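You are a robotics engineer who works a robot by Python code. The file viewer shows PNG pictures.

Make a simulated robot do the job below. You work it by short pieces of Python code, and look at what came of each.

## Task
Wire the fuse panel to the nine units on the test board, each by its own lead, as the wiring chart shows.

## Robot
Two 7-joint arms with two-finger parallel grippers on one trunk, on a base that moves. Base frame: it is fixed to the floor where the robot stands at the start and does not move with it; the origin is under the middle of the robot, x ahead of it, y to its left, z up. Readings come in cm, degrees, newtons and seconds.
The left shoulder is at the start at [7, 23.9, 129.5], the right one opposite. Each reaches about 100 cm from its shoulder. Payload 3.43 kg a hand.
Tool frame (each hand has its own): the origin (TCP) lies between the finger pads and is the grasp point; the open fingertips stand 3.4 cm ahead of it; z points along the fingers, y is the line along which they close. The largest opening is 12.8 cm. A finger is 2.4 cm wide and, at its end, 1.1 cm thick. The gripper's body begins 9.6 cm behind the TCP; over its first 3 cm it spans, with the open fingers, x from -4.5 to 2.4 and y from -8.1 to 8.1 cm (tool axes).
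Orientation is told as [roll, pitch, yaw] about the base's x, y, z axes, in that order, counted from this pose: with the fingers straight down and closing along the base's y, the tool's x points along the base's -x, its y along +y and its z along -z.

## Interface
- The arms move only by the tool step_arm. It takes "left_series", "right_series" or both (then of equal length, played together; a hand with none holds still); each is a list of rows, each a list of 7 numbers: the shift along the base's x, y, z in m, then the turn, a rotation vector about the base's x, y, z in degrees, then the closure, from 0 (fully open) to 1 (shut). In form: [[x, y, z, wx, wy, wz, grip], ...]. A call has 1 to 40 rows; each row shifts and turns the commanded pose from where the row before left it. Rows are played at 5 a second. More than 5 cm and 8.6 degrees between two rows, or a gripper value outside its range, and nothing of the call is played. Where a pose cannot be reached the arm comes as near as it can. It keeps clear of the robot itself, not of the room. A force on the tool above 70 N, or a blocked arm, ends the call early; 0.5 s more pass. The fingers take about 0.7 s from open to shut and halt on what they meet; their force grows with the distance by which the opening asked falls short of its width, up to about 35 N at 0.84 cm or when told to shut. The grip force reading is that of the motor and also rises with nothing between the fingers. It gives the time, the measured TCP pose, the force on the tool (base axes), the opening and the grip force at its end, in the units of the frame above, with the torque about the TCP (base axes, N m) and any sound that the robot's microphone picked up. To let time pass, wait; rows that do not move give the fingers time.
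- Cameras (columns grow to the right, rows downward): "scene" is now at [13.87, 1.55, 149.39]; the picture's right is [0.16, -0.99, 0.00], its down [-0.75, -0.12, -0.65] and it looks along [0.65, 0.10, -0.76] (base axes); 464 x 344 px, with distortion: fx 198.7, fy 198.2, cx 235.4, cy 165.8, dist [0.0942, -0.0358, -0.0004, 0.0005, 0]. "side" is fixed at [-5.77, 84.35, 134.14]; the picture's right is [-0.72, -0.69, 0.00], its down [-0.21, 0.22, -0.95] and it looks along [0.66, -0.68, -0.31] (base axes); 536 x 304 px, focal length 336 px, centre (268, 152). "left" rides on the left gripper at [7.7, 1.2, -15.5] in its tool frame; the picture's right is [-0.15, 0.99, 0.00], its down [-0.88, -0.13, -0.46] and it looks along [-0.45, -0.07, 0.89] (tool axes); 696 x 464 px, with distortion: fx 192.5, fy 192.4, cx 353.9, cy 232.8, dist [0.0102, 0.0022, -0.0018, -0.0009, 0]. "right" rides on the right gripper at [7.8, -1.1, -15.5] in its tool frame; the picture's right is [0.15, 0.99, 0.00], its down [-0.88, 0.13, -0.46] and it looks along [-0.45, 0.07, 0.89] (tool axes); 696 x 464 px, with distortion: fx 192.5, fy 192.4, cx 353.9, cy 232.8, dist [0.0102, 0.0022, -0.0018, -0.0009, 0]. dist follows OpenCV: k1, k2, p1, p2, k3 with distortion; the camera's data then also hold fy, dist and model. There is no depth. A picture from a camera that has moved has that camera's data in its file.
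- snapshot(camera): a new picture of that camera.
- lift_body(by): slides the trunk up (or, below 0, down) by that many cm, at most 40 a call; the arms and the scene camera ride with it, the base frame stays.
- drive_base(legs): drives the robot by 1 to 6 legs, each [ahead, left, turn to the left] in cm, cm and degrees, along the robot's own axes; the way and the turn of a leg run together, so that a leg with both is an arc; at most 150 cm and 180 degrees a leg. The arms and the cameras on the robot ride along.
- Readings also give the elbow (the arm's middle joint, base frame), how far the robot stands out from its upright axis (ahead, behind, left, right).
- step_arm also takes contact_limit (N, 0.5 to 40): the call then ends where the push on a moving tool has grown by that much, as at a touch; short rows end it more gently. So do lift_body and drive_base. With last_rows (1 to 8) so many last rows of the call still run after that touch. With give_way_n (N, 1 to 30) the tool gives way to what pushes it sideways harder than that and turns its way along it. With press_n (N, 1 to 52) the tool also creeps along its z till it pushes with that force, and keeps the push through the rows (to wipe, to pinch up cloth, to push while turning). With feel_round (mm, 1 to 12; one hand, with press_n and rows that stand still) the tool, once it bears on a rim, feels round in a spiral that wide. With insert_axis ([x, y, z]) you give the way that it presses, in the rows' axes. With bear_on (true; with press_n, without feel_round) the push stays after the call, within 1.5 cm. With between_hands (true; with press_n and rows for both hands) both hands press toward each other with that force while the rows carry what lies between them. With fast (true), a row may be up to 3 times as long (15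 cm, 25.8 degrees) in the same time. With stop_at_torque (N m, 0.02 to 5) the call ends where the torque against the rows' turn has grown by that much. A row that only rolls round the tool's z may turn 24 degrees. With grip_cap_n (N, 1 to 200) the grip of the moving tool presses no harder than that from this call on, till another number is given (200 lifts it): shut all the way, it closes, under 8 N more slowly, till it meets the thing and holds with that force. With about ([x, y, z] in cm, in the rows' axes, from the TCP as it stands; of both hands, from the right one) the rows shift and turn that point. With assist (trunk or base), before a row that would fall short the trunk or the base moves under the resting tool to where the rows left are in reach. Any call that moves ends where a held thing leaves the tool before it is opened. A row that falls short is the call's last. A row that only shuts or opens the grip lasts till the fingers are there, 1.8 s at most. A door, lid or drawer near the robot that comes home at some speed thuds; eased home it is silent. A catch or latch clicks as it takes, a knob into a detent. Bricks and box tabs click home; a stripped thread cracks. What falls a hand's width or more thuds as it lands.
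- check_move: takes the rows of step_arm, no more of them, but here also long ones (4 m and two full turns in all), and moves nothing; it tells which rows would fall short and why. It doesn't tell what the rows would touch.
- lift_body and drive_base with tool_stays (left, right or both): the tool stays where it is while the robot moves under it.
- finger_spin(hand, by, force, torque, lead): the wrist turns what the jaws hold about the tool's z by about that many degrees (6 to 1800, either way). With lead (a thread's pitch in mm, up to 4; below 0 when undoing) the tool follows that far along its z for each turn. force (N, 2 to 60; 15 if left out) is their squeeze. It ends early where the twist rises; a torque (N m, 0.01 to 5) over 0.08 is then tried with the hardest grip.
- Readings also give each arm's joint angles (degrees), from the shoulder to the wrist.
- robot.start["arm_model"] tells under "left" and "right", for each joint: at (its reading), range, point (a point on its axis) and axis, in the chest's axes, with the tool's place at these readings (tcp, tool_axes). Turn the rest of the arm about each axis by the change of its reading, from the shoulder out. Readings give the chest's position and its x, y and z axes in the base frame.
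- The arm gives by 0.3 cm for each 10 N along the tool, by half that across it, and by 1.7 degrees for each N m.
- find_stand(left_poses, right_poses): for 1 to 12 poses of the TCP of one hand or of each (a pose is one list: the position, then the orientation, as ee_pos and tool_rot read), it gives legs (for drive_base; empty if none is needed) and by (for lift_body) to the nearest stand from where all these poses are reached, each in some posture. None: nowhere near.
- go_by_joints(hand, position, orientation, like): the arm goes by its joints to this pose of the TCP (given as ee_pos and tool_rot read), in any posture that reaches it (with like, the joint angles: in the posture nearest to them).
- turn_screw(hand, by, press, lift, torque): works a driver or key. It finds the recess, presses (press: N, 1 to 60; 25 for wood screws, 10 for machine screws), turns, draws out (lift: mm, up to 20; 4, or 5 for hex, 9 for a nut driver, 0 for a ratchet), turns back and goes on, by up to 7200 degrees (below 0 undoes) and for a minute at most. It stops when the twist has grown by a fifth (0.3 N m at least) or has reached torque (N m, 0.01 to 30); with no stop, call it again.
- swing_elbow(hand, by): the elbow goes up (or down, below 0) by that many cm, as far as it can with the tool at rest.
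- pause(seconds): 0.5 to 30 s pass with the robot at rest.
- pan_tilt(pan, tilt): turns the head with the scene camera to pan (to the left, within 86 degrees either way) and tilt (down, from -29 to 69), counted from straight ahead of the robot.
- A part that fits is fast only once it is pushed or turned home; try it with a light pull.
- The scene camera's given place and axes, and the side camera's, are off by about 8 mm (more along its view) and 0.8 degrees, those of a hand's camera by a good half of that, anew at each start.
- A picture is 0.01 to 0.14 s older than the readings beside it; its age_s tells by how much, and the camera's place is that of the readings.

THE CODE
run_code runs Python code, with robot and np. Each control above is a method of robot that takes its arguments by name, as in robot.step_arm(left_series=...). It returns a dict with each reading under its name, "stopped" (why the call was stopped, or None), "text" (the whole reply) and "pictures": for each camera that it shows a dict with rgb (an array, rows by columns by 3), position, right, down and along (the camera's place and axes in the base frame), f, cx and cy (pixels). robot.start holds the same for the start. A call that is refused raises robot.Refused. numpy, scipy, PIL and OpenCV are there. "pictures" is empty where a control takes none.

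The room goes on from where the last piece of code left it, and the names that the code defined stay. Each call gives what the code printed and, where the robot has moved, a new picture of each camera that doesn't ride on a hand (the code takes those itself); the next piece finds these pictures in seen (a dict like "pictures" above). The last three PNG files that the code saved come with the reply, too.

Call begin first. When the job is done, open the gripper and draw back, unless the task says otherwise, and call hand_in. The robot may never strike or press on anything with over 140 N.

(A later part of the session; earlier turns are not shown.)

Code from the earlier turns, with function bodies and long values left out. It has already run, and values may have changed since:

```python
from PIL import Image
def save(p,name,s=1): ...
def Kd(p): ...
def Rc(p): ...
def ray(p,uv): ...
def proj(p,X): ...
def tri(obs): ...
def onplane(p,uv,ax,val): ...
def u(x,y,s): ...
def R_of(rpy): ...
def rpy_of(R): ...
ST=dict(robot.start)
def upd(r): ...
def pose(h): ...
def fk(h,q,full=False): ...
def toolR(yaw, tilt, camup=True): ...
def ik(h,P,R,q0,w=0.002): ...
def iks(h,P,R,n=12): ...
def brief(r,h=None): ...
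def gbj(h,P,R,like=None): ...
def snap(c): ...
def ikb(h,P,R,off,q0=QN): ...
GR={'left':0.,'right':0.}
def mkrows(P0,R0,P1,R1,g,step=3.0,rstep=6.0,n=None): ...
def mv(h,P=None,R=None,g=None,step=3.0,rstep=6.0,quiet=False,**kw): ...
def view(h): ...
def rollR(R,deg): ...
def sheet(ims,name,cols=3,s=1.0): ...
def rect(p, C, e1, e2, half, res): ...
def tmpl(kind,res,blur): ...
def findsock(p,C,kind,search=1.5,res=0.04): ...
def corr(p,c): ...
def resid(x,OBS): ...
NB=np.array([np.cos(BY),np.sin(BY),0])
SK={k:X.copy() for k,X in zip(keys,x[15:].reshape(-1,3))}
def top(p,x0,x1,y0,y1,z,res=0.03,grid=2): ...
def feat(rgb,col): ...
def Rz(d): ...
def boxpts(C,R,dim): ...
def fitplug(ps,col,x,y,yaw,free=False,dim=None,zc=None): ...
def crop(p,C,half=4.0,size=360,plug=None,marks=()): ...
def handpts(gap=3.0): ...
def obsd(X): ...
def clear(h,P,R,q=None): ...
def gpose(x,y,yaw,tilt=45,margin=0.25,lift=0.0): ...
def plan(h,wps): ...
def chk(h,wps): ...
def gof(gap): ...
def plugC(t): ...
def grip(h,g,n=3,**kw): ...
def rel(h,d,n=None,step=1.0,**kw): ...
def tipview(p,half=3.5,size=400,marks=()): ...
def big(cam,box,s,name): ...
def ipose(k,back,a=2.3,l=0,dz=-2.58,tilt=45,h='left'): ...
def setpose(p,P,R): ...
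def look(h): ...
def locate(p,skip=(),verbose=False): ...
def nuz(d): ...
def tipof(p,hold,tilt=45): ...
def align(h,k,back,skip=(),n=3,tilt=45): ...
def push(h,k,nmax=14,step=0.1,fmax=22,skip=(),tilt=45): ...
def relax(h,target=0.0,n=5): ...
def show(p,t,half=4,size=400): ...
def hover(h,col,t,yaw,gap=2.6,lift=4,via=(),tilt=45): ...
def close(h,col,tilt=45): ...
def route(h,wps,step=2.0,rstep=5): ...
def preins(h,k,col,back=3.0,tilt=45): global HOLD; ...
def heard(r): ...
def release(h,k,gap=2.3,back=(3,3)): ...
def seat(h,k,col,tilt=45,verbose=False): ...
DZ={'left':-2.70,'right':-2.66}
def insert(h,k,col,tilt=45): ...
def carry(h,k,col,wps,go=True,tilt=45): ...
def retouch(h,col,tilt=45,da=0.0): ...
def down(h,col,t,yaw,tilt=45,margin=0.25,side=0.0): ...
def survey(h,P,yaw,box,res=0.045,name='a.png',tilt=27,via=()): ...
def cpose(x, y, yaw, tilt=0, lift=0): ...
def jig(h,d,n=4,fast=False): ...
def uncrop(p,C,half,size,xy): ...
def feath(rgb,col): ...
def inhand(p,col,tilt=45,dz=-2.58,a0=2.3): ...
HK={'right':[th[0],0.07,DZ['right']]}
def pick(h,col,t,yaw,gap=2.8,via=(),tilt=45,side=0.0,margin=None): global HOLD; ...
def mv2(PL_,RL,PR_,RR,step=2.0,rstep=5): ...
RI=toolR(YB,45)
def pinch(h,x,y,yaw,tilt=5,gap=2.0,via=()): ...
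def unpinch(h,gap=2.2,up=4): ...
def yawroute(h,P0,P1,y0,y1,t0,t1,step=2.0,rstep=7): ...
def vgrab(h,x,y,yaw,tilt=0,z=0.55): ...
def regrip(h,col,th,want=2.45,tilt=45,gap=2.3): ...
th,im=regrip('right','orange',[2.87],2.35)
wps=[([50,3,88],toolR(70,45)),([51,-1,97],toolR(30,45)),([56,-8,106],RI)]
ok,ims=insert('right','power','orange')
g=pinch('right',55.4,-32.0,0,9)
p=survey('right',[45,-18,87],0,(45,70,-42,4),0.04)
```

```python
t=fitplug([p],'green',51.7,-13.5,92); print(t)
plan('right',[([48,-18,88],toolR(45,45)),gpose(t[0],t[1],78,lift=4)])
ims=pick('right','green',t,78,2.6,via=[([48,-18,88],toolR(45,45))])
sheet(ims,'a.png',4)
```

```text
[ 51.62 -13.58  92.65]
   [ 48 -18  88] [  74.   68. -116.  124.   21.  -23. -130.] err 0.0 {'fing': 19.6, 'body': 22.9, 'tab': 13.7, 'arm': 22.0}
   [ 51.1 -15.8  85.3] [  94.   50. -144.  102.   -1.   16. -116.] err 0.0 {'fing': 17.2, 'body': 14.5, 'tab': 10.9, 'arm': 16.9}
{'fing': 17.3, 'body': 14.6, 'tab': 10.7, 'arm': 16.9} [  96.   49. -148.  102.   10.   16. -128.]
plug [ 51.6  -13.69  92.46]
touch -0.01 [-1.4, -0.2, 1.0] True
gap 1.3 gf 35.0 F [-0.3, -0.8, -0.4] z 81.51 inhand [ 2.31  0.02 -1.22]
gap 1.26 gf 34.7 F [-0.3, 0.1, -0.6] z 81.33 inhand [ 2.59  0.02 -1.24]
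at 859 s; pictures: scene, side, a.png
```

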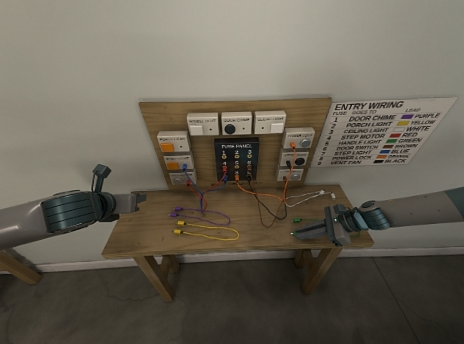

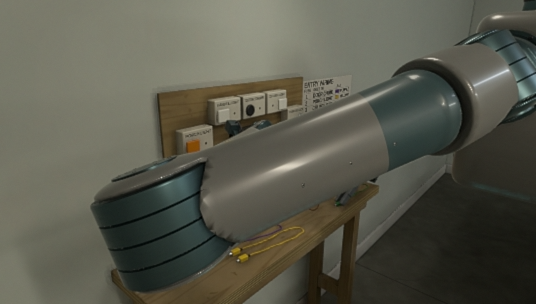

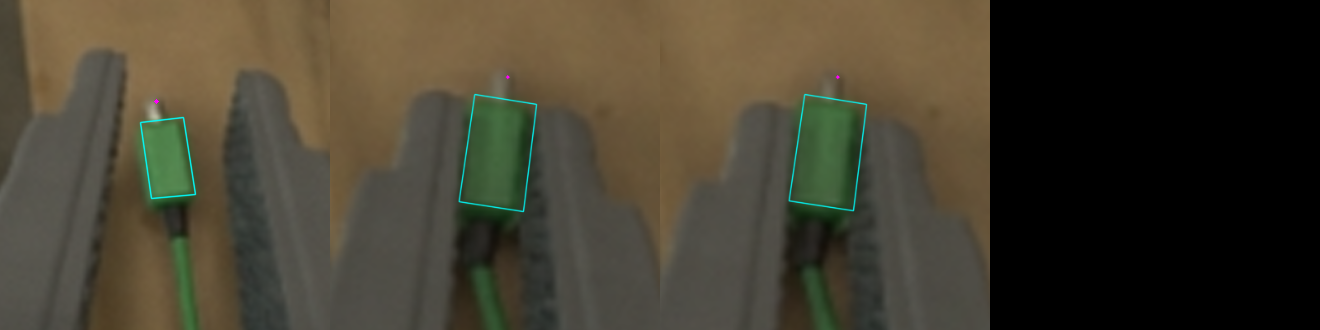

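```python
HOLD=[th[0],0.04,DZ['right']] if False else [2.59,0.04,DZ['right']]
ok,ims=carry('right','5','green',[([52,-20,91],toolR(55,45)),([54,-20,103],toolR(15,45)),([54,-5,105],RI),([55,8,100],RI)],go=False)
big('scene',(150,100,380,260),4,'b.png'); sheet(ims,'a.png',1)
```

```text
inhand [2.58 0.03 1.3 ] gap 1.26 F [-0.6, -0.9, -0.6] [  87.   15. -109.  108.   35.  -78.  -76.]
at 871 s; pictures: scene, side, b.png, a.png
```

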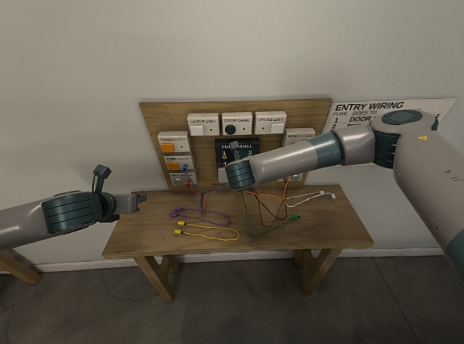

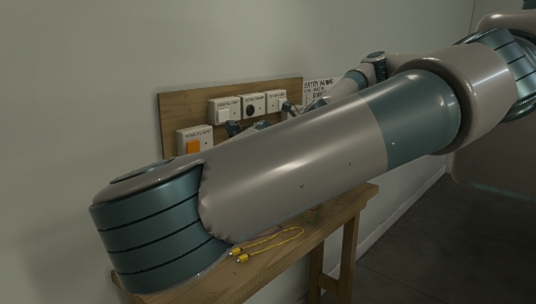

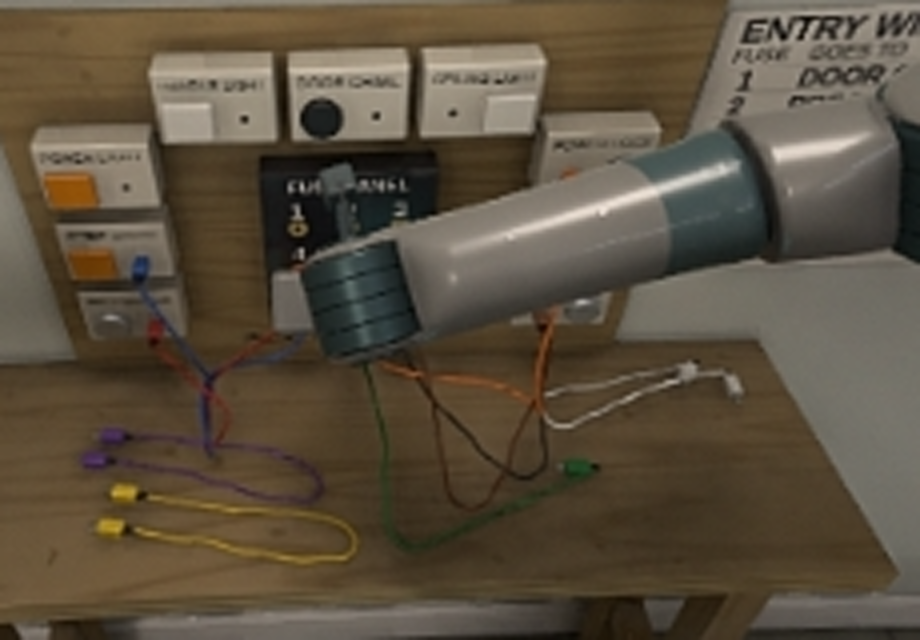

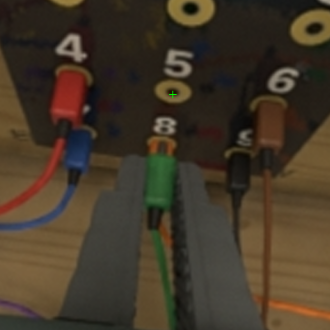

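```python
ok,ims=insert('right','5','green'); print(ok)
if ok:
    ims.append(release('right','5'))
    p=survey('right',[46,-14,87],0,(45,72,-34,14),0.04,'b.png',via=[([56,7,105],RI),([50,-10,98],toolR(0,35))])
sheet(ims,'a.png',4)
```

```text
locate ['1', '2', '3', '5'] [-0.13 -0.03 -0.05  0.02 -0.05 -0.04] rms px 0.06
tip [-3.03  0.15  0.05] rot [-0.06 -0.02  0.09]
tip [-0.41 -0.03  0.02] rot [-0.15 -0.01  0.05]
touch tip [ 0.21 -0.07 -0.1 ] [-0.99  0.15 -2.  ] []
4 F [-11.11  -1.03   0.7 ] tip [ 0.47 -0.06 -0.11] []
5 F [-9.21 -1.1   0.16] tip [ 0.79 -0.07 -0.12] ['heard: snap']
end tip [ 0.87 -0.06 -0.13] F [-15.14  -0.76   0.44] snap True inhand [2.62 0.04 2.94]
pull [ 3.04  1.51 -1.09] tip [ 0.87 -0.07 -0.11]
True
at 899 s; pictures: scene, side, b.png, a.png
```

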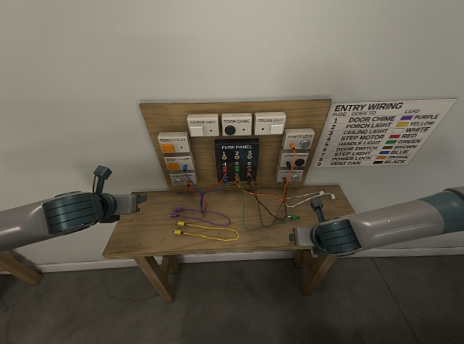

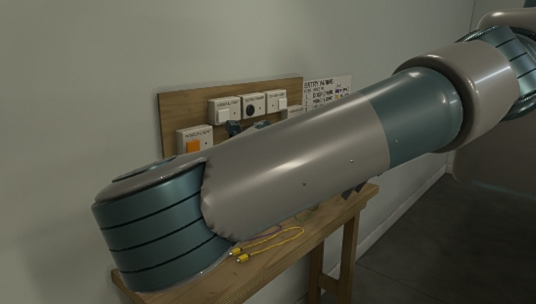

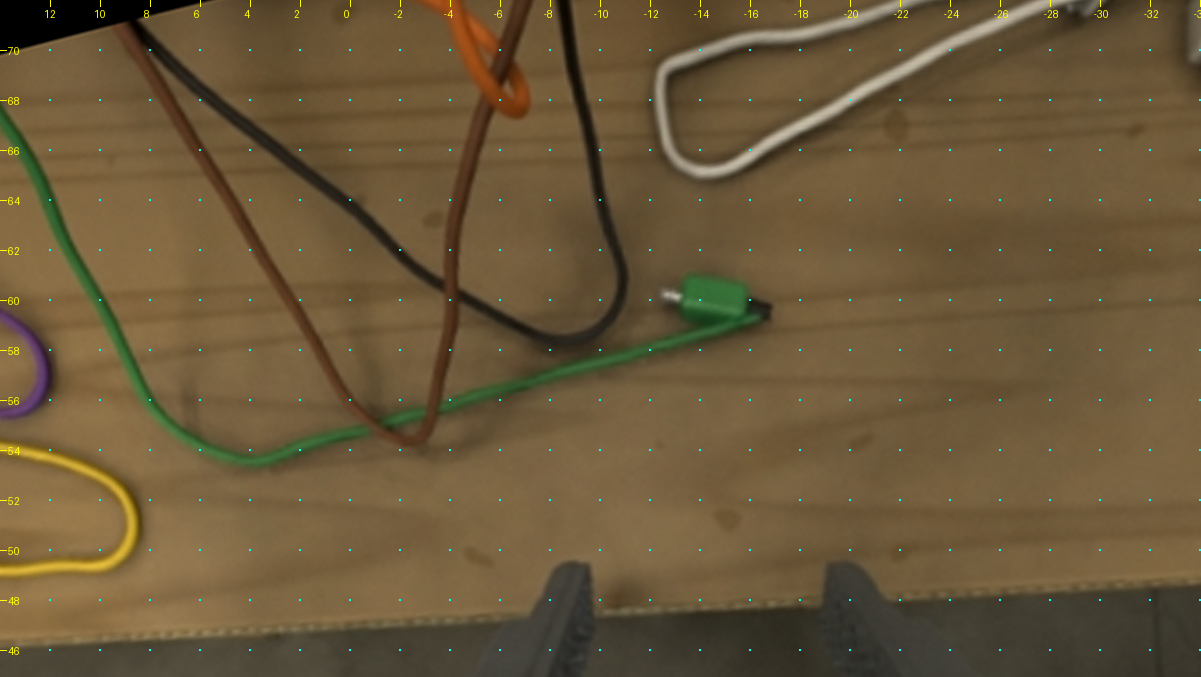

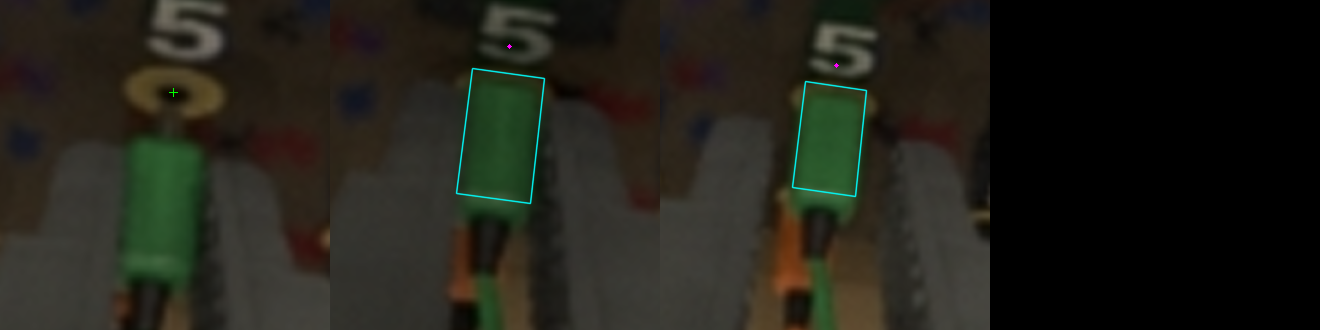

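```python
plan('right',[([49,-10,89],toolR(50,25)),cpose(56.3,-6.2,100,20,4),cpose(56.3,-6.2,100,20,0),cpose(49,-5,100,20,0.3)])
g=pinch('right',56.35,-6.3,100,20,gap=1.6,via=[([49,-10,89],toolR(50,25)),cpose(52,-6.3,100,20,4)])
ims=[crop(look('right'),[57,-7,78.3],9,400)]
if 0.2<g<0.5:
    route('right',[cpose(55,-6.2,100,20,0.4),cpose(48.6,-4.5,110,20,0.4)],step=0.6)
    unpinch('right')
    p=survey('right',[46,-12,87],0,(44,70,-30,14),0.04,'b.png',via=[([47,-8,89],toolR(50,25))])
sheet(ims,'a.png',1)
```

```text
[ 49 -10  89] [  98.   42. -138.  122.   44.  -33. -126.] err 0.0 {'fing': 18.8, 'body': 17.3, 'tab': 17.1, 'arm': 22.2}
   [56.3 -6.2 85.6] [  98.   27. -144.  107.   54.  -20. -169.] err 6.1 {'fing': 11.7, 'body': 6.1, 'tab': 15.1, 'arm': 15.0}
   [56.3 -6.2 81.6] [  93.   26. -144.  102.   51.  -18. -169.] err 6.0 {'fing': 11.7, 'body': 6.1, 'tab': 11.1, 'arm': 14.7}
   [49.  -5.  81.9] [  94.   27. -144.  111.   52.  -22. -169.] err 5.4 {'fing': 13.1, 'body': 7.3, 'tab': 11.1, 'arm': 15.4}
right pos [50.48, -7.84, 87.16] rot [1.2, 22.1, -102.4] F [1.2, 0.5, 0.1] gap 1.63 gf 0.1 q [ 102.   32. -146.  113.   72.  -19. -171.] elb [41.12, -36.84, 135.26]
   err [-1.53 -1.51  1.55] 23.0
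right pos [50.56, -7.61, 87.03] rot [1.1, 22.0, -101.9] F [-0.3, 0.2, -0.5] gap 1.63 gf 0.1 q [ 103.   32. -147.  113.   73.  -18. -172.] elb [40.92, -36.57, 135.42]
   err [-5.8  -1.28  1.42] 22.4
right pos [50.64, -7.54, 86.83] rot [1.7, 22.0, -101.2] F [0.1, -0.2, -0.5] gap 1.63 gf 0.1 q [ 102.   32. -146.  112.   72.  -18. -172.] elb [41.24, -36.65, 134.8]
   err [-5.72 -1.21  4.02] 22.0
{'fing': 11.8, 'body': 6.1, 'tab': 11.1, 'arm': 16.8}
Traceback (most recent call last):
  File "code94", line 3, in <module>
    g=pinch('right',56.35,-6.3,100,20,gap=1.6,via=[([49,-10,89],toolR(50,25)),cpose(52,-6.3,100,20,4)])
  File "code78", line 5, in pinch
    d=P-look(h)['P']; d[2]=0; rel(h,d,n=1)
                              ~~~^^^^^^^^^
  File "code18", line 6, in rel
    return upd(robot.step_arm(**{h+'_series':[[*map(float,d/n/100),0,0,0,GR[h]]]*n},**kw))
               ~~~~~~~~~~~~~~^^^^^^^^^^^^^^^^^^^^^^^^^^^^^^^^^^^^^^^^^^^^^^^^^^^^^^^^^^^^
Refused: row 1 steps farther than a row can; nothing moved
at 905 s; pictures: scene, side
```

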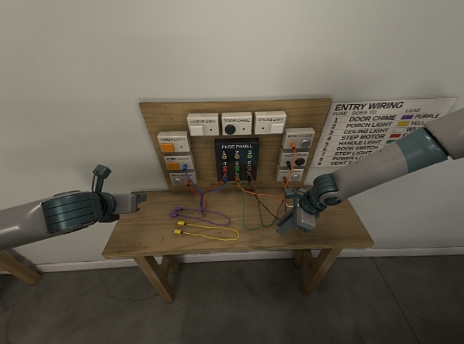

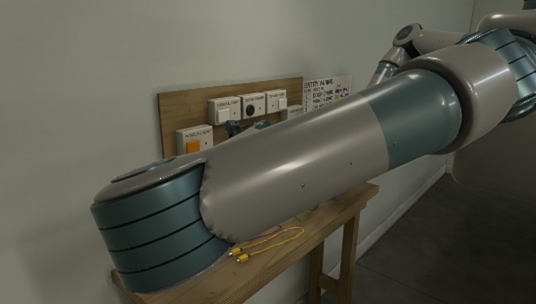

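```python
def route(h,wps,step=2.0,rstep=5):
    for P,R in wps:
        r=mv(h,P,R,step=step,rstep=rstep,quiet=True)
        if r['stopped'] or np.linalg.norm(pose(h)[0]-P)>1.0: raise RuntimeError('route stopped')
    return True
wps=[([48,-8,89],toolR(20,15)),([49,-7,88],toolR(-40,10)),cpose(51,-6.3,-80,9,4)]
plan('right',wps+[cpose(56.3,-6.2,-80,9,0),cpose(48.6,-4.5,-70,9,0.4)])
route('right',wps,step=3,rstep=7)
g=pinch('right',56.4,-5.3,-80,9,gap=1.6)
ims=[crop(look('right'),[57,-7,78.3],9,400)]
if 0.2<g<0.5:
    route('right',[cpose(55,-5.2,-80,9,0.4),cpose(48.8,-3.5,-65,9,0.4)],step=0.6)
    unpinch('right')
    p=survey('right',[46,-12,87],0,(44,70,-30,14),0.04,'b.png')
sheet(ims,'a.png',1)
```

```text
[48 -8 89] [  91.   37. -125.  124.   54.  -58. -100.] err 0.0 {'fing': 18.1, 'body': 14.8, 'tab': 16.6, 'arm': 17.8}
   [49 -7 88] [  84.   31. -114.  115.   65.  -75.  -49.] err 0.0 {'fing': 19.6, 'body': 13.9, 'tab': 18.7, 'arm': 18.2}
   [51.1 -6.9 85.5] [  79.   29. -109.  105.   71.  -78.  -19.] err 0.0 {'fing': 17.1, 'body': 12.7, 'tab': 16.3, 'arm': 13.6}
   [56.4 -6.8 81.5] [  76.   25. -109.   91.   71.  -74.  -28.] err 0.0 {'fing': 11.9, 'body': 7.6, 'tab': 12.3, 'arm': 9.1}
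   [48.8 -5.1 81.9] [  76.   26. -112.  106.   65.  -76.  -23.] err 0.0 {'fing': 13.2, 'body': 9.0, 'tab': 12.4, 'arm': 10.4}
{'fing': 12.0, 'body': 7.8, 'tab': 12.3, 'arm': 8.9}
touch 0.02
gap 0.32
at 930 s; pictures: scene, side, b.png, a.png
```

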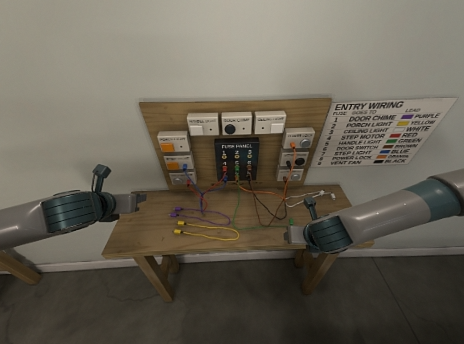

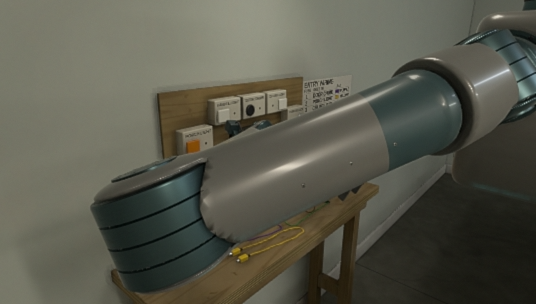

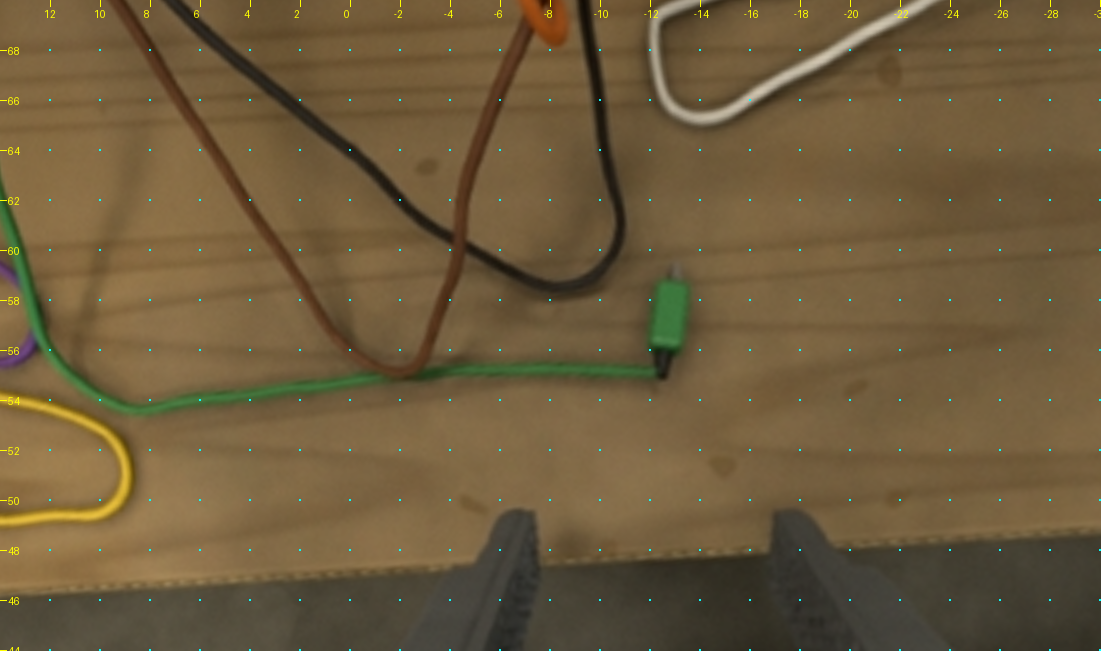

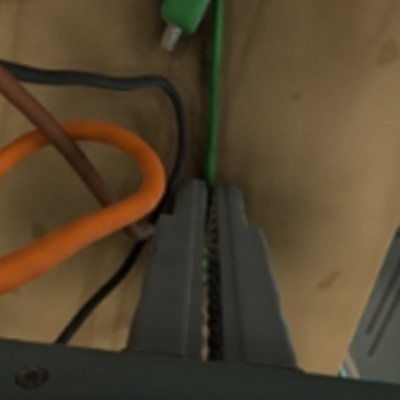

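```python
t=fitplug([p],'green',57.2,-12.7,-8); print(t)
ims=pick('right','green',t,-5,2.4)
wps=[([51,-11,86],toolR(0,45)),([51,-2,97],RI),([54,12,108],RI),([57,17,116],RI)]
plan('right',wps+[ipose('handle',0,h='right')])
sheet(ims,'a.png',4)
```

```text
[ 57.11 -12.71  -7.82]
{'fing': 13.1, 'body': 19.3, 'tab': 10.8, 'arm': 18.5} [  76.   38. -124.  121.    9.  -77.  -63.]
plug [ 56.99 -12.85  -8.28]
touch 0.04 [0.2, 0.5, -0.2] True
gap 1.28 gf 35.3 F [-0.5, 0.7, 0.9] z 81.41 inhand [ 2.36  0.05 -0.57]
gap 1.28 gf 34.6 F [0.0, -0.2, 0.3] z 81.36 inhand [2.57 0.06 0.12]
   [ 51 -11  86] [  75.   39. -125.  127.    6.  -80.  -64.] err 0.0 {'fing': 14.8, 'body': 20.3, 'tab': 8.0, 'arm': 15.9}
   [51 -2 97] [  85.   29. -116.  134.   23.  -90.  -66.] err 0.0 {'fing': 17.1, 'body': 23.2, 'tab': 14.4, 'arm': 22.2}
   [ 54  12 108] [  93.   11. -102.  123.   44.  -95.  -69.] err 0.0 {'fing': 13.5, 'body': 20.3, 'tab': 24.9, 'arm': 21.8}
   [ 57  17 116] [ 99.   6. -95. 113.  53. -94. -76.] err 0.0 {'fing': 9.7, 'body': 18.6, 'tab': 35.0, 'arm': 22.0}
   [ 67.5  18.3 116.6] [ 99.   5. -95.  94.  53. -83. -90.] err 0.0 {'fing': -0.8, 'body': 9.1, 'tab': 41.7, 'arm': 16.3}
at 942 s; pictures: scene, side, a.png
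```

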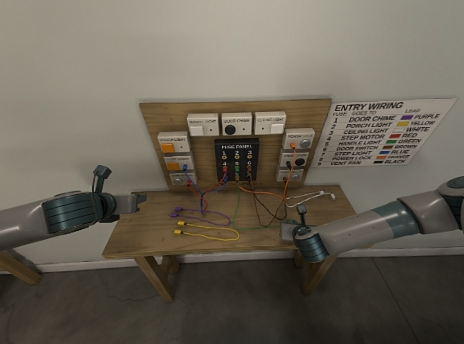

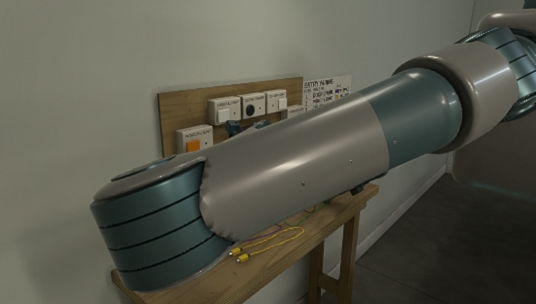

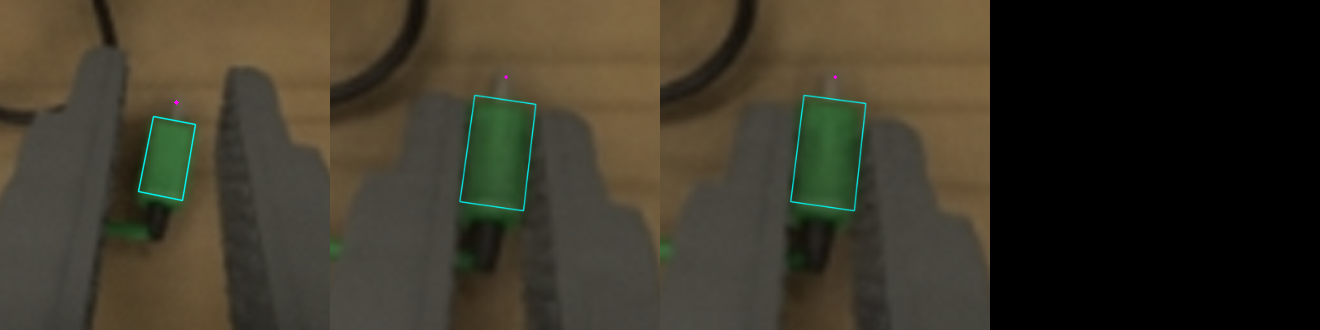

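```python
wps=[([47,-12,83],toolR(0,45)),([48,-2,95],RI),([53,12,108],RI),([57,17,116],RI)]
ok,ims=carry('right','handle','green',wps)
sheet(ims,'a.png',4); 
if ok: route('right',[([58,15,120],RI),([54,-10,112],RI),([54,-28,103],toolR(0,45))],step=3)
big('scene',(130,90,380,260),4,'b.png');
```

```text
inhand [2.61 0.02 1.12] gap 1.28 F [0.5, 0.3, -0.2] [ 94.   6. -90. 102.  49. -92. -87.]
locate ['3', 'handle', 'chime', 'ceiling', 'porch'] [ 0.01  0.05 -0.04  0.05  0.13 -0.02] rms px 0.05
tip [-2.82  0.06 -0.05] rot [-0.1   0.2  -0.06]
tip [-0.37 -0.07  0.06] rot [-0.13  0.2   0.39]
tip [-0.37  0.07 -0.05] rot [-0.13  0.17  0.41]
tip [-0.39 -0.03  0.04] rot [-0.07  0.2   0.39]
touch tip [ 0.27 -0.07 -0.03] [-0.9   0.05  0.3 ] []
4 F [-11.88  -1.01  -0.77] tip [ 0.48 -0.06 -0.03] []
5 F [-8.71 -0.47 -0.59] tip [ 0.75 -0.06 -0.04] ['heard: snap']
end tip [ 0.88 -0.06 -0.03] F [-16.23  -0.05  -1.05] snap True inhand [2.58 0.05 1.2 ]
pull [2.78 1.49 0.24] tip [ 0.88 -0.05 -0.03]
OK
at 984 s; pictures: scene, side, a.png, b.png
```

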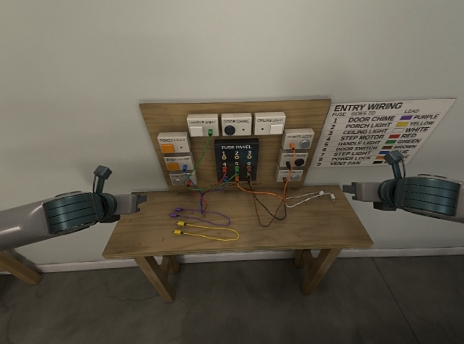

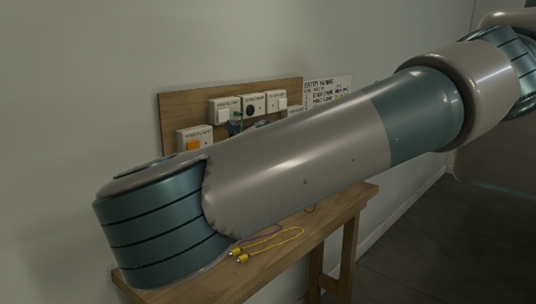

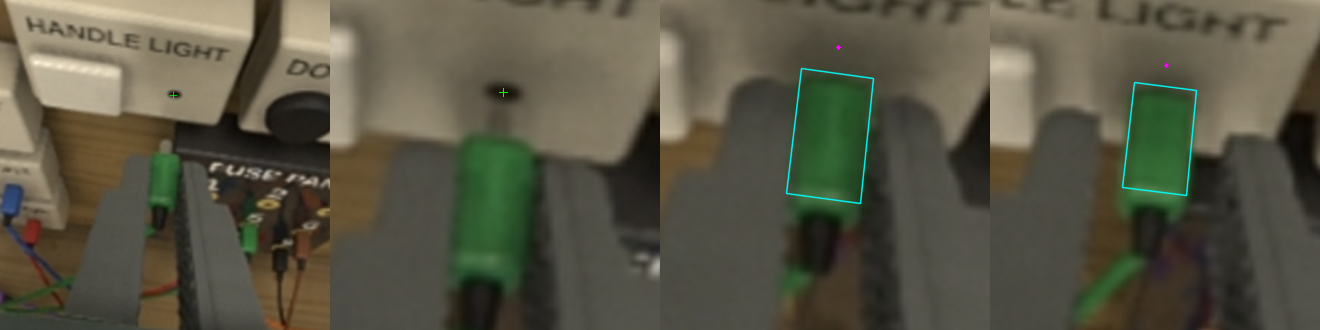

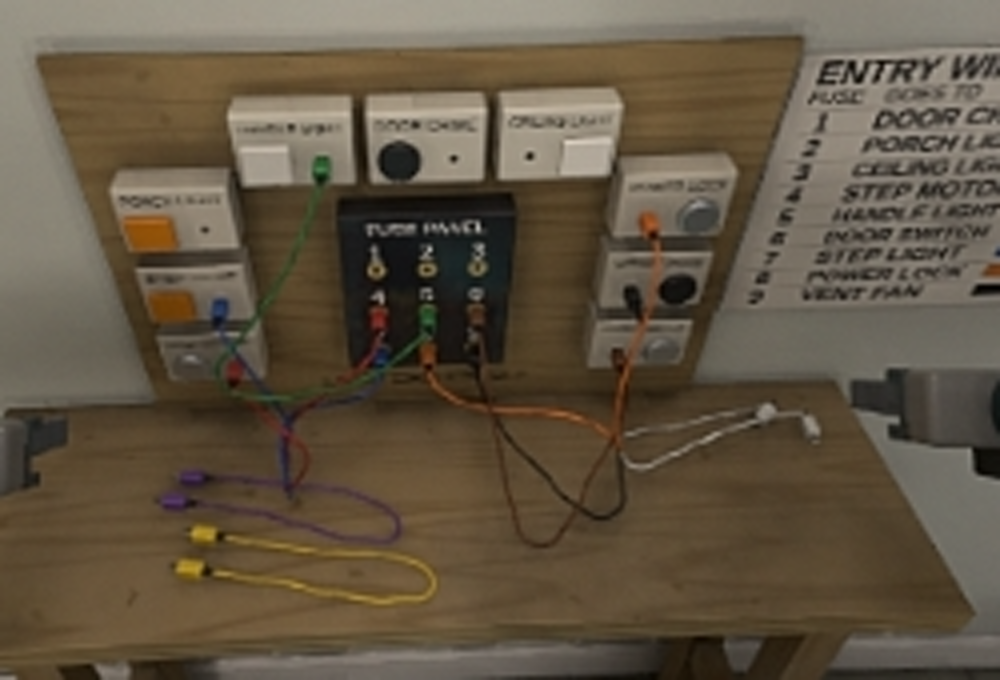

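```python
route('left',[([52,58,103],toolR(0,45))],step=3)
t=np.array([52.2,32.6,83.])
wps=[([49,0,97],toolR(10,45)),([46,24,89],toolR(45,45))]
plan('right',wps+[gpose(t[0],t[1],68,lift=4),gpose(t[0],t[1],68)])
route('right',wps,step=3)
ims=pick('right','yellow',t,68,2.6)
sheet(ims,'a.png',4)
```

```text
[49  0 97] [  69.   32. -100.  136.   18.  -94.  -85.] err 0.0 {'fing': 15.7, 'body': 23.0, 'tab': 23.4, 'arm': 28.3}
   [46 24 89] [  67.    9. -107.  114.   16.  -66. -102.] err 0.0 {'fing': 19.5, 'body': 23.4, 'tab': 14.7, 'arm': 22.1}
   [51.3 30.5 85.3] [  75.    3. -117.   91.   31.  -29. -121.] err 0.0 {'fing': 14.3, 'body': 13.3, 'tab': 10.9, 'arm': 16.9}
   [51.3 30.5 81.3] [  71.    2. -117.   86.   28.  -27. -122.] err 0.0 {'fing': 14.4, 'body': 13.3, 'tab': 6.9, 'arm': 12.9}
{'fing': 14.2, 'body': 13.2, 'tab': 11.0, 'arm': 17.3} [  76.    3. -117.   93.   29.  -30. -119.]
plug [52.32 32.53 87.04]
touch 0.03 [0.8, 1.0, 0.9] True
gap 1.25 gf 35.0 F [-0.8, -0.6, 0.3] z 81.28 inhand [2.67 0.04 1.14]
at 1000 s; pictures: scene, side, a.png
```

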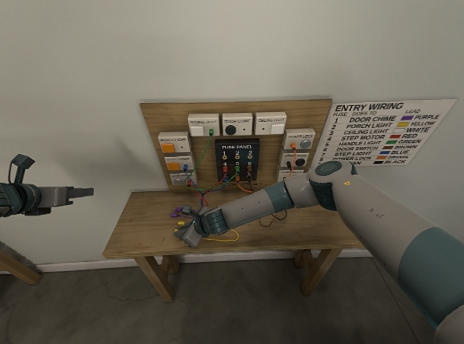

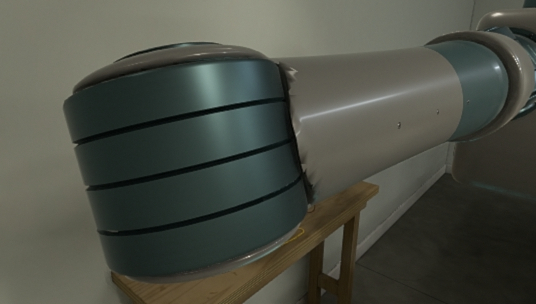

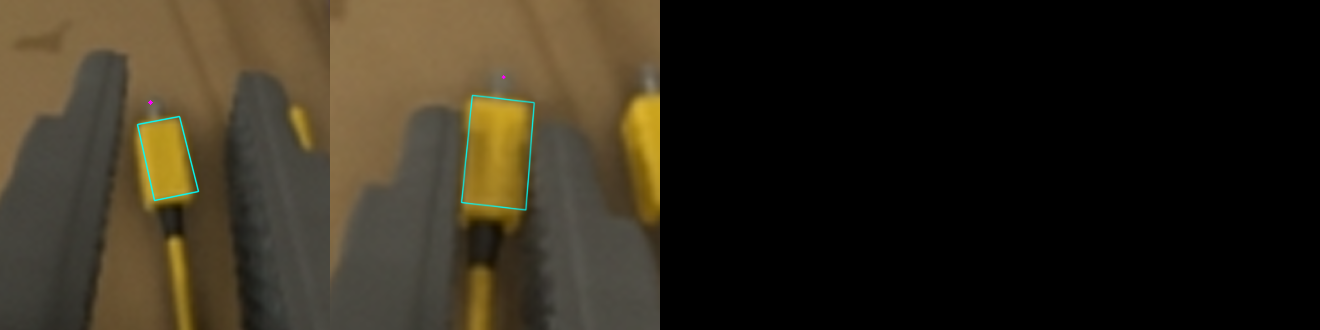

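```python
rel('right',[0,0,2])
route('right',[([49,24,91],toolR(45,45)),([49,10,96],toolR(15,45)),([50,-6,91],RI)],step=1.5)
t=np.array([55.95,31.9,82.])
wps=[([49,38,92],toolR(20,45)),([49,30,88],toolR(45,45))]
plan('left',wps+[gpose(t[0],t[1],55,lift=4),gpose(t[0],t[1],55)])
GR['left']=gof(5); route('left',wps,step=3)
p=look('left'); Image.fromarray(top(p,46,70,14,44,78.5,0.04)).save('a.png')
```

```text
[49 38 92] [ 41.  53. -74. 136.   9. -97. -87.] err 0.0 {'fing': 15.8, 'body': 21.4, 'tab': 17.8, 'arm': 25.6}
   [49 30 88] [  70.   29. -111.  122.   33. -112.  -36.] err 0.0 {'fing': 16.0, 'body': 19.3, 'tab': 13.6, 'arm': 20.8}
   [54.6 30.  85.3] [  69.   25. -107.  106.   37. -108.  -37.] err 0.0 {'fing': 10.7, 'body': 12.2, 'tab': 10.9, 'arm': 16.9}
   [54.6 30.  81.3] [  66.   24. -109.  101.   34. -104.  -36.] err 0.0 {'fing': 10.8, 'body': 12.2, 'tab': 6.9, 'arm': 12.9}
at 1013 s; pictures: scene, side, a.png
```

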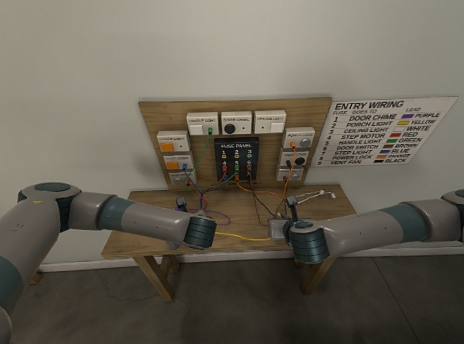

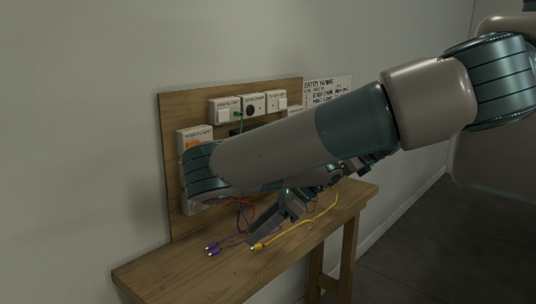

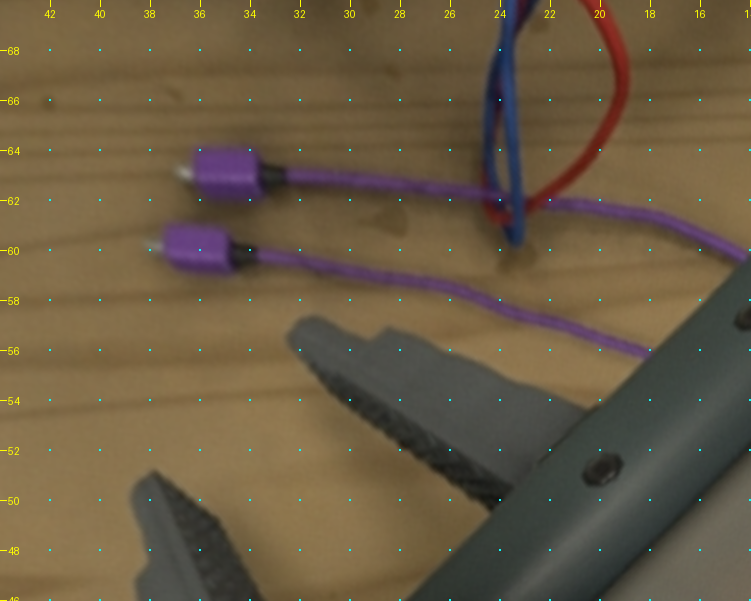

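```python
ims=pick('left','yellow',t,55,2.9)
sheet(ims,'a.png',4)
```

```text
{'fing': 10.7, 'body': 12.2, 'tab': 11.0, 'arm': 17.4} [  72.   25. -111.  107.   39. -107.  -34.]
plug [53.67 37.84 76.57]
refit off [49.79 42.81 94.38]
touch -0.03 [-0.6, 1.0, 0.1] True
gap 0.0 gf 26.9 F [-0.7, 0.6, -0.4] z 81.42 inhand [11.89 -3.52 -0.  ]
at 1023 s; pictures: scene, side, a.png
```

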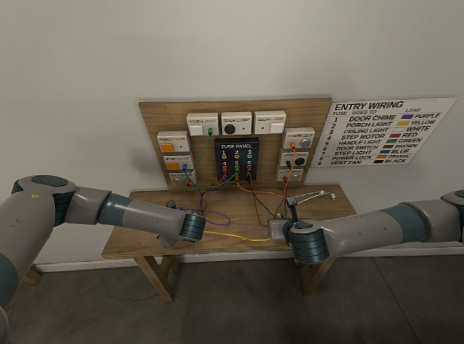

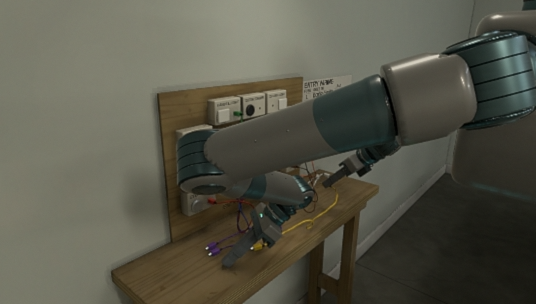

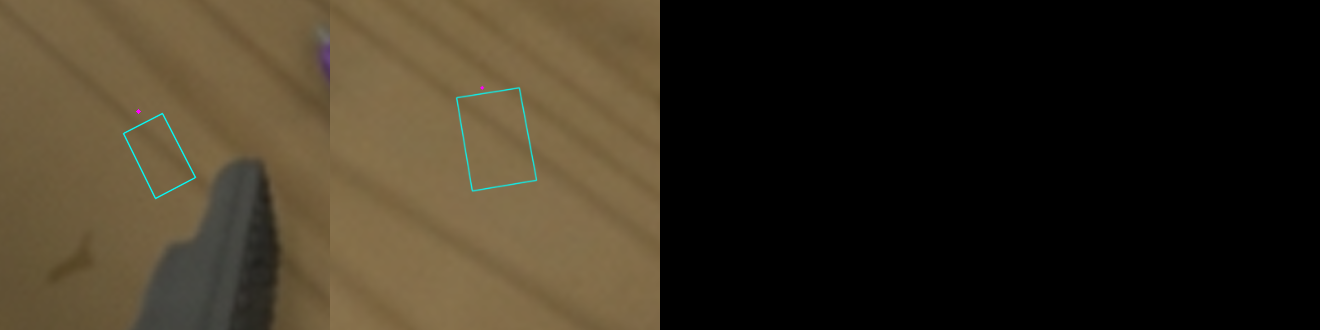

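```python
def hover(h,col,t,yaw,gap=2.6,lift=4,via=(),tilt=45):
    GR[h]=gof(gap); route(h,list(via)+[gpose(t[0],t[1],yaw,tilt,lift=lift)],step=3,rstep=6)
    print(clear(h,*pose(h),ST[h+'_joint angles']),np.round(ST[h+'_joint angles']))
    p=look(h); t2=fitplug([p],col,*t); print('plug',t2)
    if np.hypot(*(t2-t)[:2])>1.3:
        Image.fromarray(show(p,t,6,400)).save('a.png'); raise RuntimeError('plug not where expected')
    return p,t2
rel('left',[0,0,5])
p=survey('left',[46,27,87],15,(44,68,10,42),0.04)
```

```text
at 1027 s; pictures: scene, side, a.png
```

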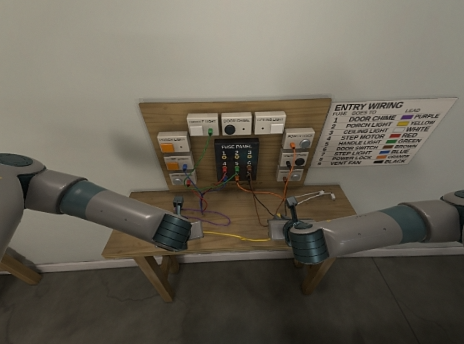

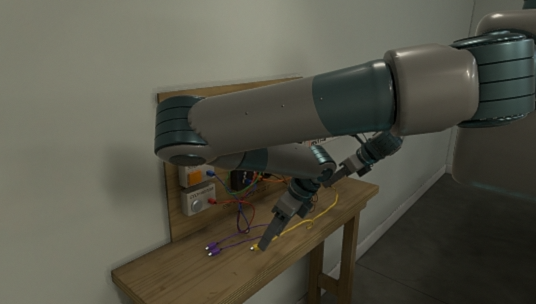

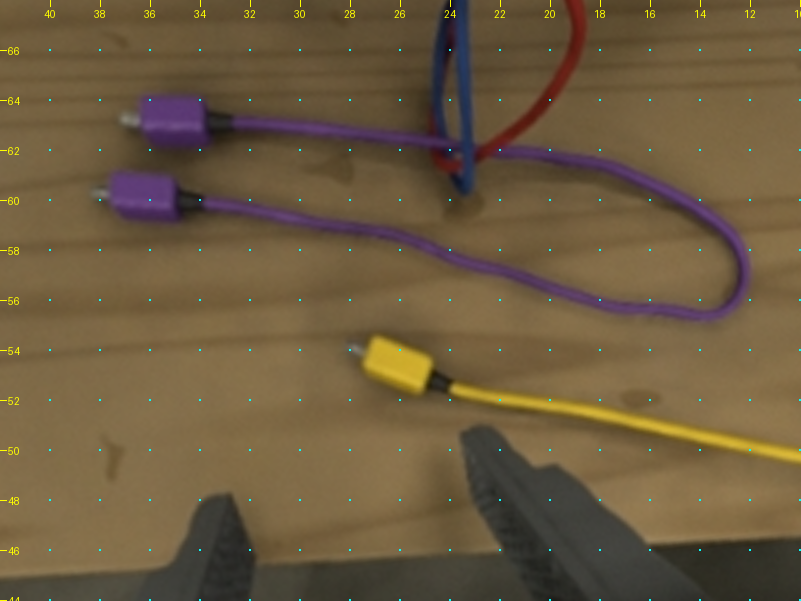

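```python
t=fitplug([p],'yellow',53.3,26,66); print(t)
plan('left',[gpose(t[0],t[1],45,lift=4),gpose(t[0],t[1],45)])
ims=pick('left','yellow',t,45,2.8)
sheet(ims,'a.png',4)
```

```text
[53.24 26.02 67.  ]
   [51.6 24.4 85.3] [  70.   20. -113.  111.   35. -108.  -35.] err 0.0 {'fing': 13.9, 'body': 17.7, 'tab': 10.9, 'arm': 17.6}
   [51.6 24.4 81.3] [  67.   19. -115.  106.   32. -105.  -35.] err 0.0 {'fing': 14.0, 'body': 17.7, 'tab': 6.9, 'arm': 13.7}
{'fing': 14.2, 'body': 18.0, 'tab': 10.9, 'arm': 18.0} [  70.   20. -112.  112.   35. -109.  -35.]
plug [53.44 26.11 70.97]
touch 0.03 [0.7, -0.4, -0.4] True
gap 1.29 gf 34.3 F [-0.3, -0.3, -0.1] z 81.38 inhand [ 2.62  0.05 -0.66]
at 1036 s; pictures: scene, side, a.png
```

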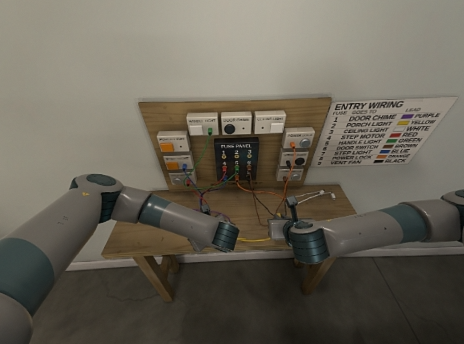

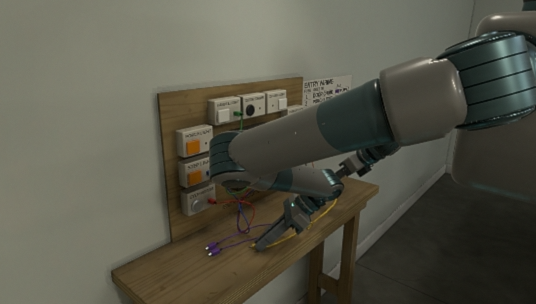

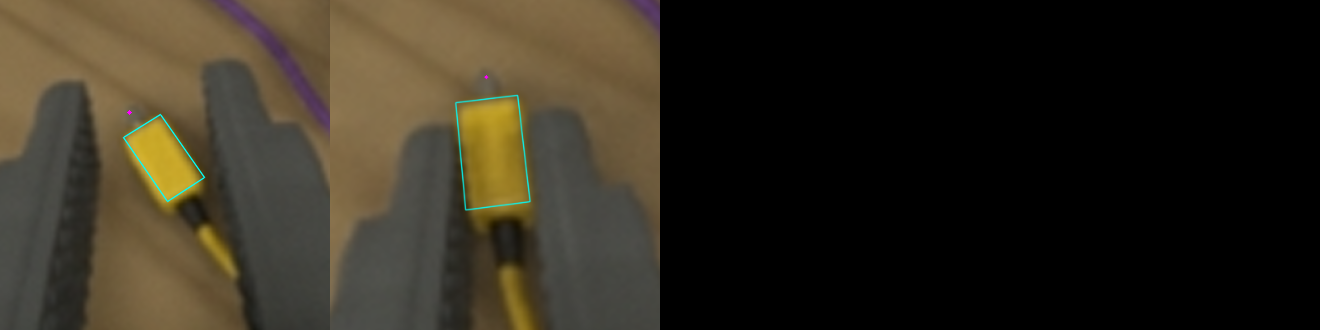

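```python
print(HK)
rel('left',[0,0,2])
mv2([50,28,92],toolR(20,45),[51,-5,97],RI)
mv2([55,38,107],RI,[56,8,104],RI)
HOLD=HK['right']
p,th,im=preins('right','2','yellow'); ims=[crop(p,SK['2']-NB*4,9,330,marks=[SK['2']])]
if abs(th[0]-HOLD[0])<0.15:
    ok,i2=insert('right','2','yellow'); ims+=i2; print(ok)
    if ok: ims.append(release('right','2'))
sheet(ims,'a.png',4)
```

```text
{'right': [np.float64(2.6668372413559283), np.float64(0.042863093194234994), -2.58], 'left': [np.float64(2.6226259124232354), np.float64(0.04805905315811932), -2.7]}
left pos [50.13, 28.12, 91.97] rot [0.5, 44.9, -159.6] F [0.4, 0.4, -0.3] gap 1.29 gf 35.1 q [  81.   32. -122.  133.   24. -100.  -48.] elb [40.82, 52.92, 122.01]
right pos [50.96, -4.89, 96.95] rot [0.2, 45.0, -177.2] F [-0.5, -0.7, -0.8] gap 1.25 gf 35.4 q [  71.   37. -100.  137.   19.  -94.  -81.] elb [37.74, -38.88, 117.33]
left pos [54.87, 38.05, 106.87] rot [-0.3, 45.0, -177.0] F [-0.1, 0.2, 0.2] gap 1.29 gf 35.6 q [ 109.   58. -125.  138.   34.  -71.  -82.] elb [28.35, 66.97, 135.61]
right pos [55.96, 8.15, 103.92] rot [0.4, 45.0, -176.7] F [-0.7, 0.4, 0.1] gap 1.25 gf 35.1 q [  78.   18.  -92.  124.   33. -100.  -82.] elb [44.84, -26.44, 120.68]
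inhand [2.79 0.01 3.15] gap 1.25 F [-0.4, 0.4, -0.4] [ 80.  18. -91. 111.  35. -90. -90.]
locate ['1', '2', '3', 'chime', 'ceiling', 'porch'] [ 0.   -0.   -0.08 -0.09  0.14 -0.11] rms px 0.07
tip [-3.05 -0.02  0.04] rot [-0.17 -0.37  0.1 ]
tip [-0.29 -0.04 -0.04] rot [-0.18 -0.27  0.07]
touch tip [ 0.22 -0.06 -0.11] [-1.43 -0.63 -1.4 ] []
4 F [-11.27  -1.39   0.  ] tip [ 0.49 -0.06 -0.11] []
5 F [-9.4  -1.18 -0.17] tip [ 0.76 -0.05 -0.11] ['heard: snap']
end tip [ 0.9  -0.05 -0.12] F [-16.83  -1.5    0.8 ] snap True inhand [2.86 0.   3.59]
pull [ 3.26  2.1  -0.38] tip [ 0.9  -0.05 -0.1 ]
True
at 1068 s; pictures: scene, side, a.png
```

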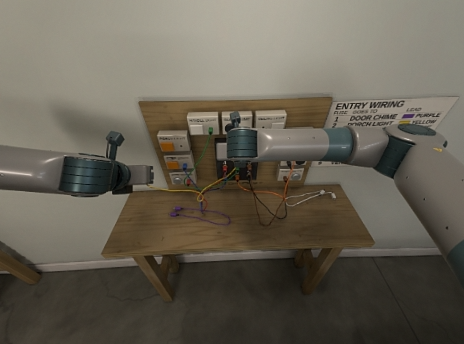

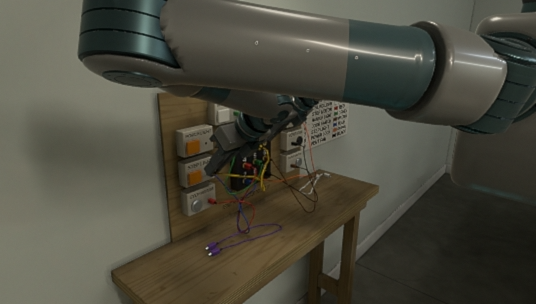

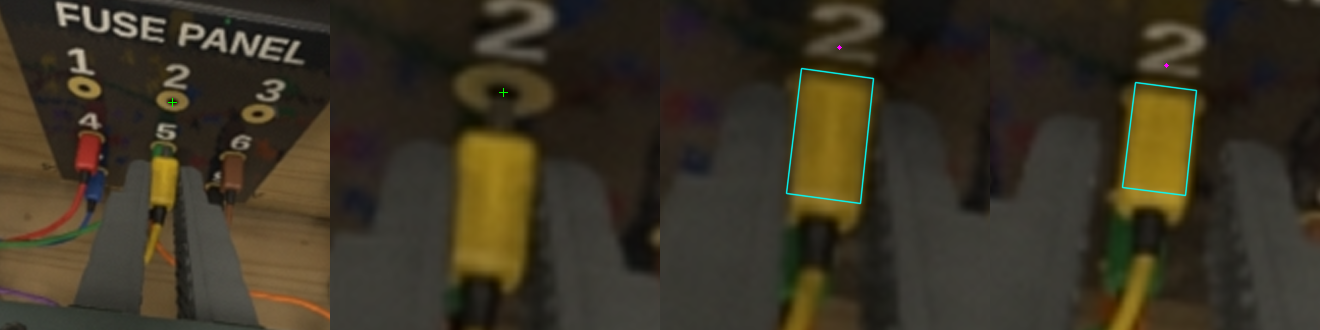

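```python
route('right',[([57,6,111],RI),([54,-25,105],toolR(0,45))],step=3)
HOLD=[HK['left'][0],0.02,DZ['left']]
route('left',[([58,30,109.5],RI)])
p,th,im=preins('left','porch','yellow'); ims=[crop(p,SK['porch']-NB*4,9,330,marks=[SK['porch']])]
if abs(th[0]-HOLD[0])<0.15:
    ok,i2=insert('left','porch','yellow'); ims+=i2; print(ok)
    if ok:
        ims.append(release('left','porch'))
        route('left',[([57,33,114],RI),([52,52,103],toolR(0,45))],step=3)
sheet(ims,'a.png',4); big('scene',(130,90,380,260),4,'b.png');
```

```text
inhand [ 2.62 -0.    0.15] gap 1.29 F [0.2, -0.5, -0.9] [ 108.   42. -119.  125.   43.  -69.  -80.]
locate ['1', '3', 'porch'] [ 0.06  0.12  0.14 -0.03 -0.03 -0.07] rms px 0.06
tip [-2.77  0.05 -0.13] rot [0.07 0.22 0.25]
tip [-0.52  0.03  0.01] rot [0.07 0.08 0.16]
no sockets seen
touch tip [ 0.13 -0.15 -0.26] [-1.94  1.2  -1.4 ] []
no sockets seen
4 F [-10.76   1.32   0.63] tip [ 0.49 -0.09 -0.21] []
5 F [-9.85 -0.06  0.1 ] tip [ 0.71 -0.05 -0.19] ['heard: snap']
no sockets seen
end tip [ 0.75 -0.17 -0.14] F [-18.3    0.48   0.68] snap True inhand [2.61 0.   0.74]
no sockets seen
pull [ 3.97 -1.38 -0.67] tip [ 0.84 -0.16 -0.2 ]
True
no sockets seen
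at 1104 s; pictures: scene, side, a.png, b.png
```

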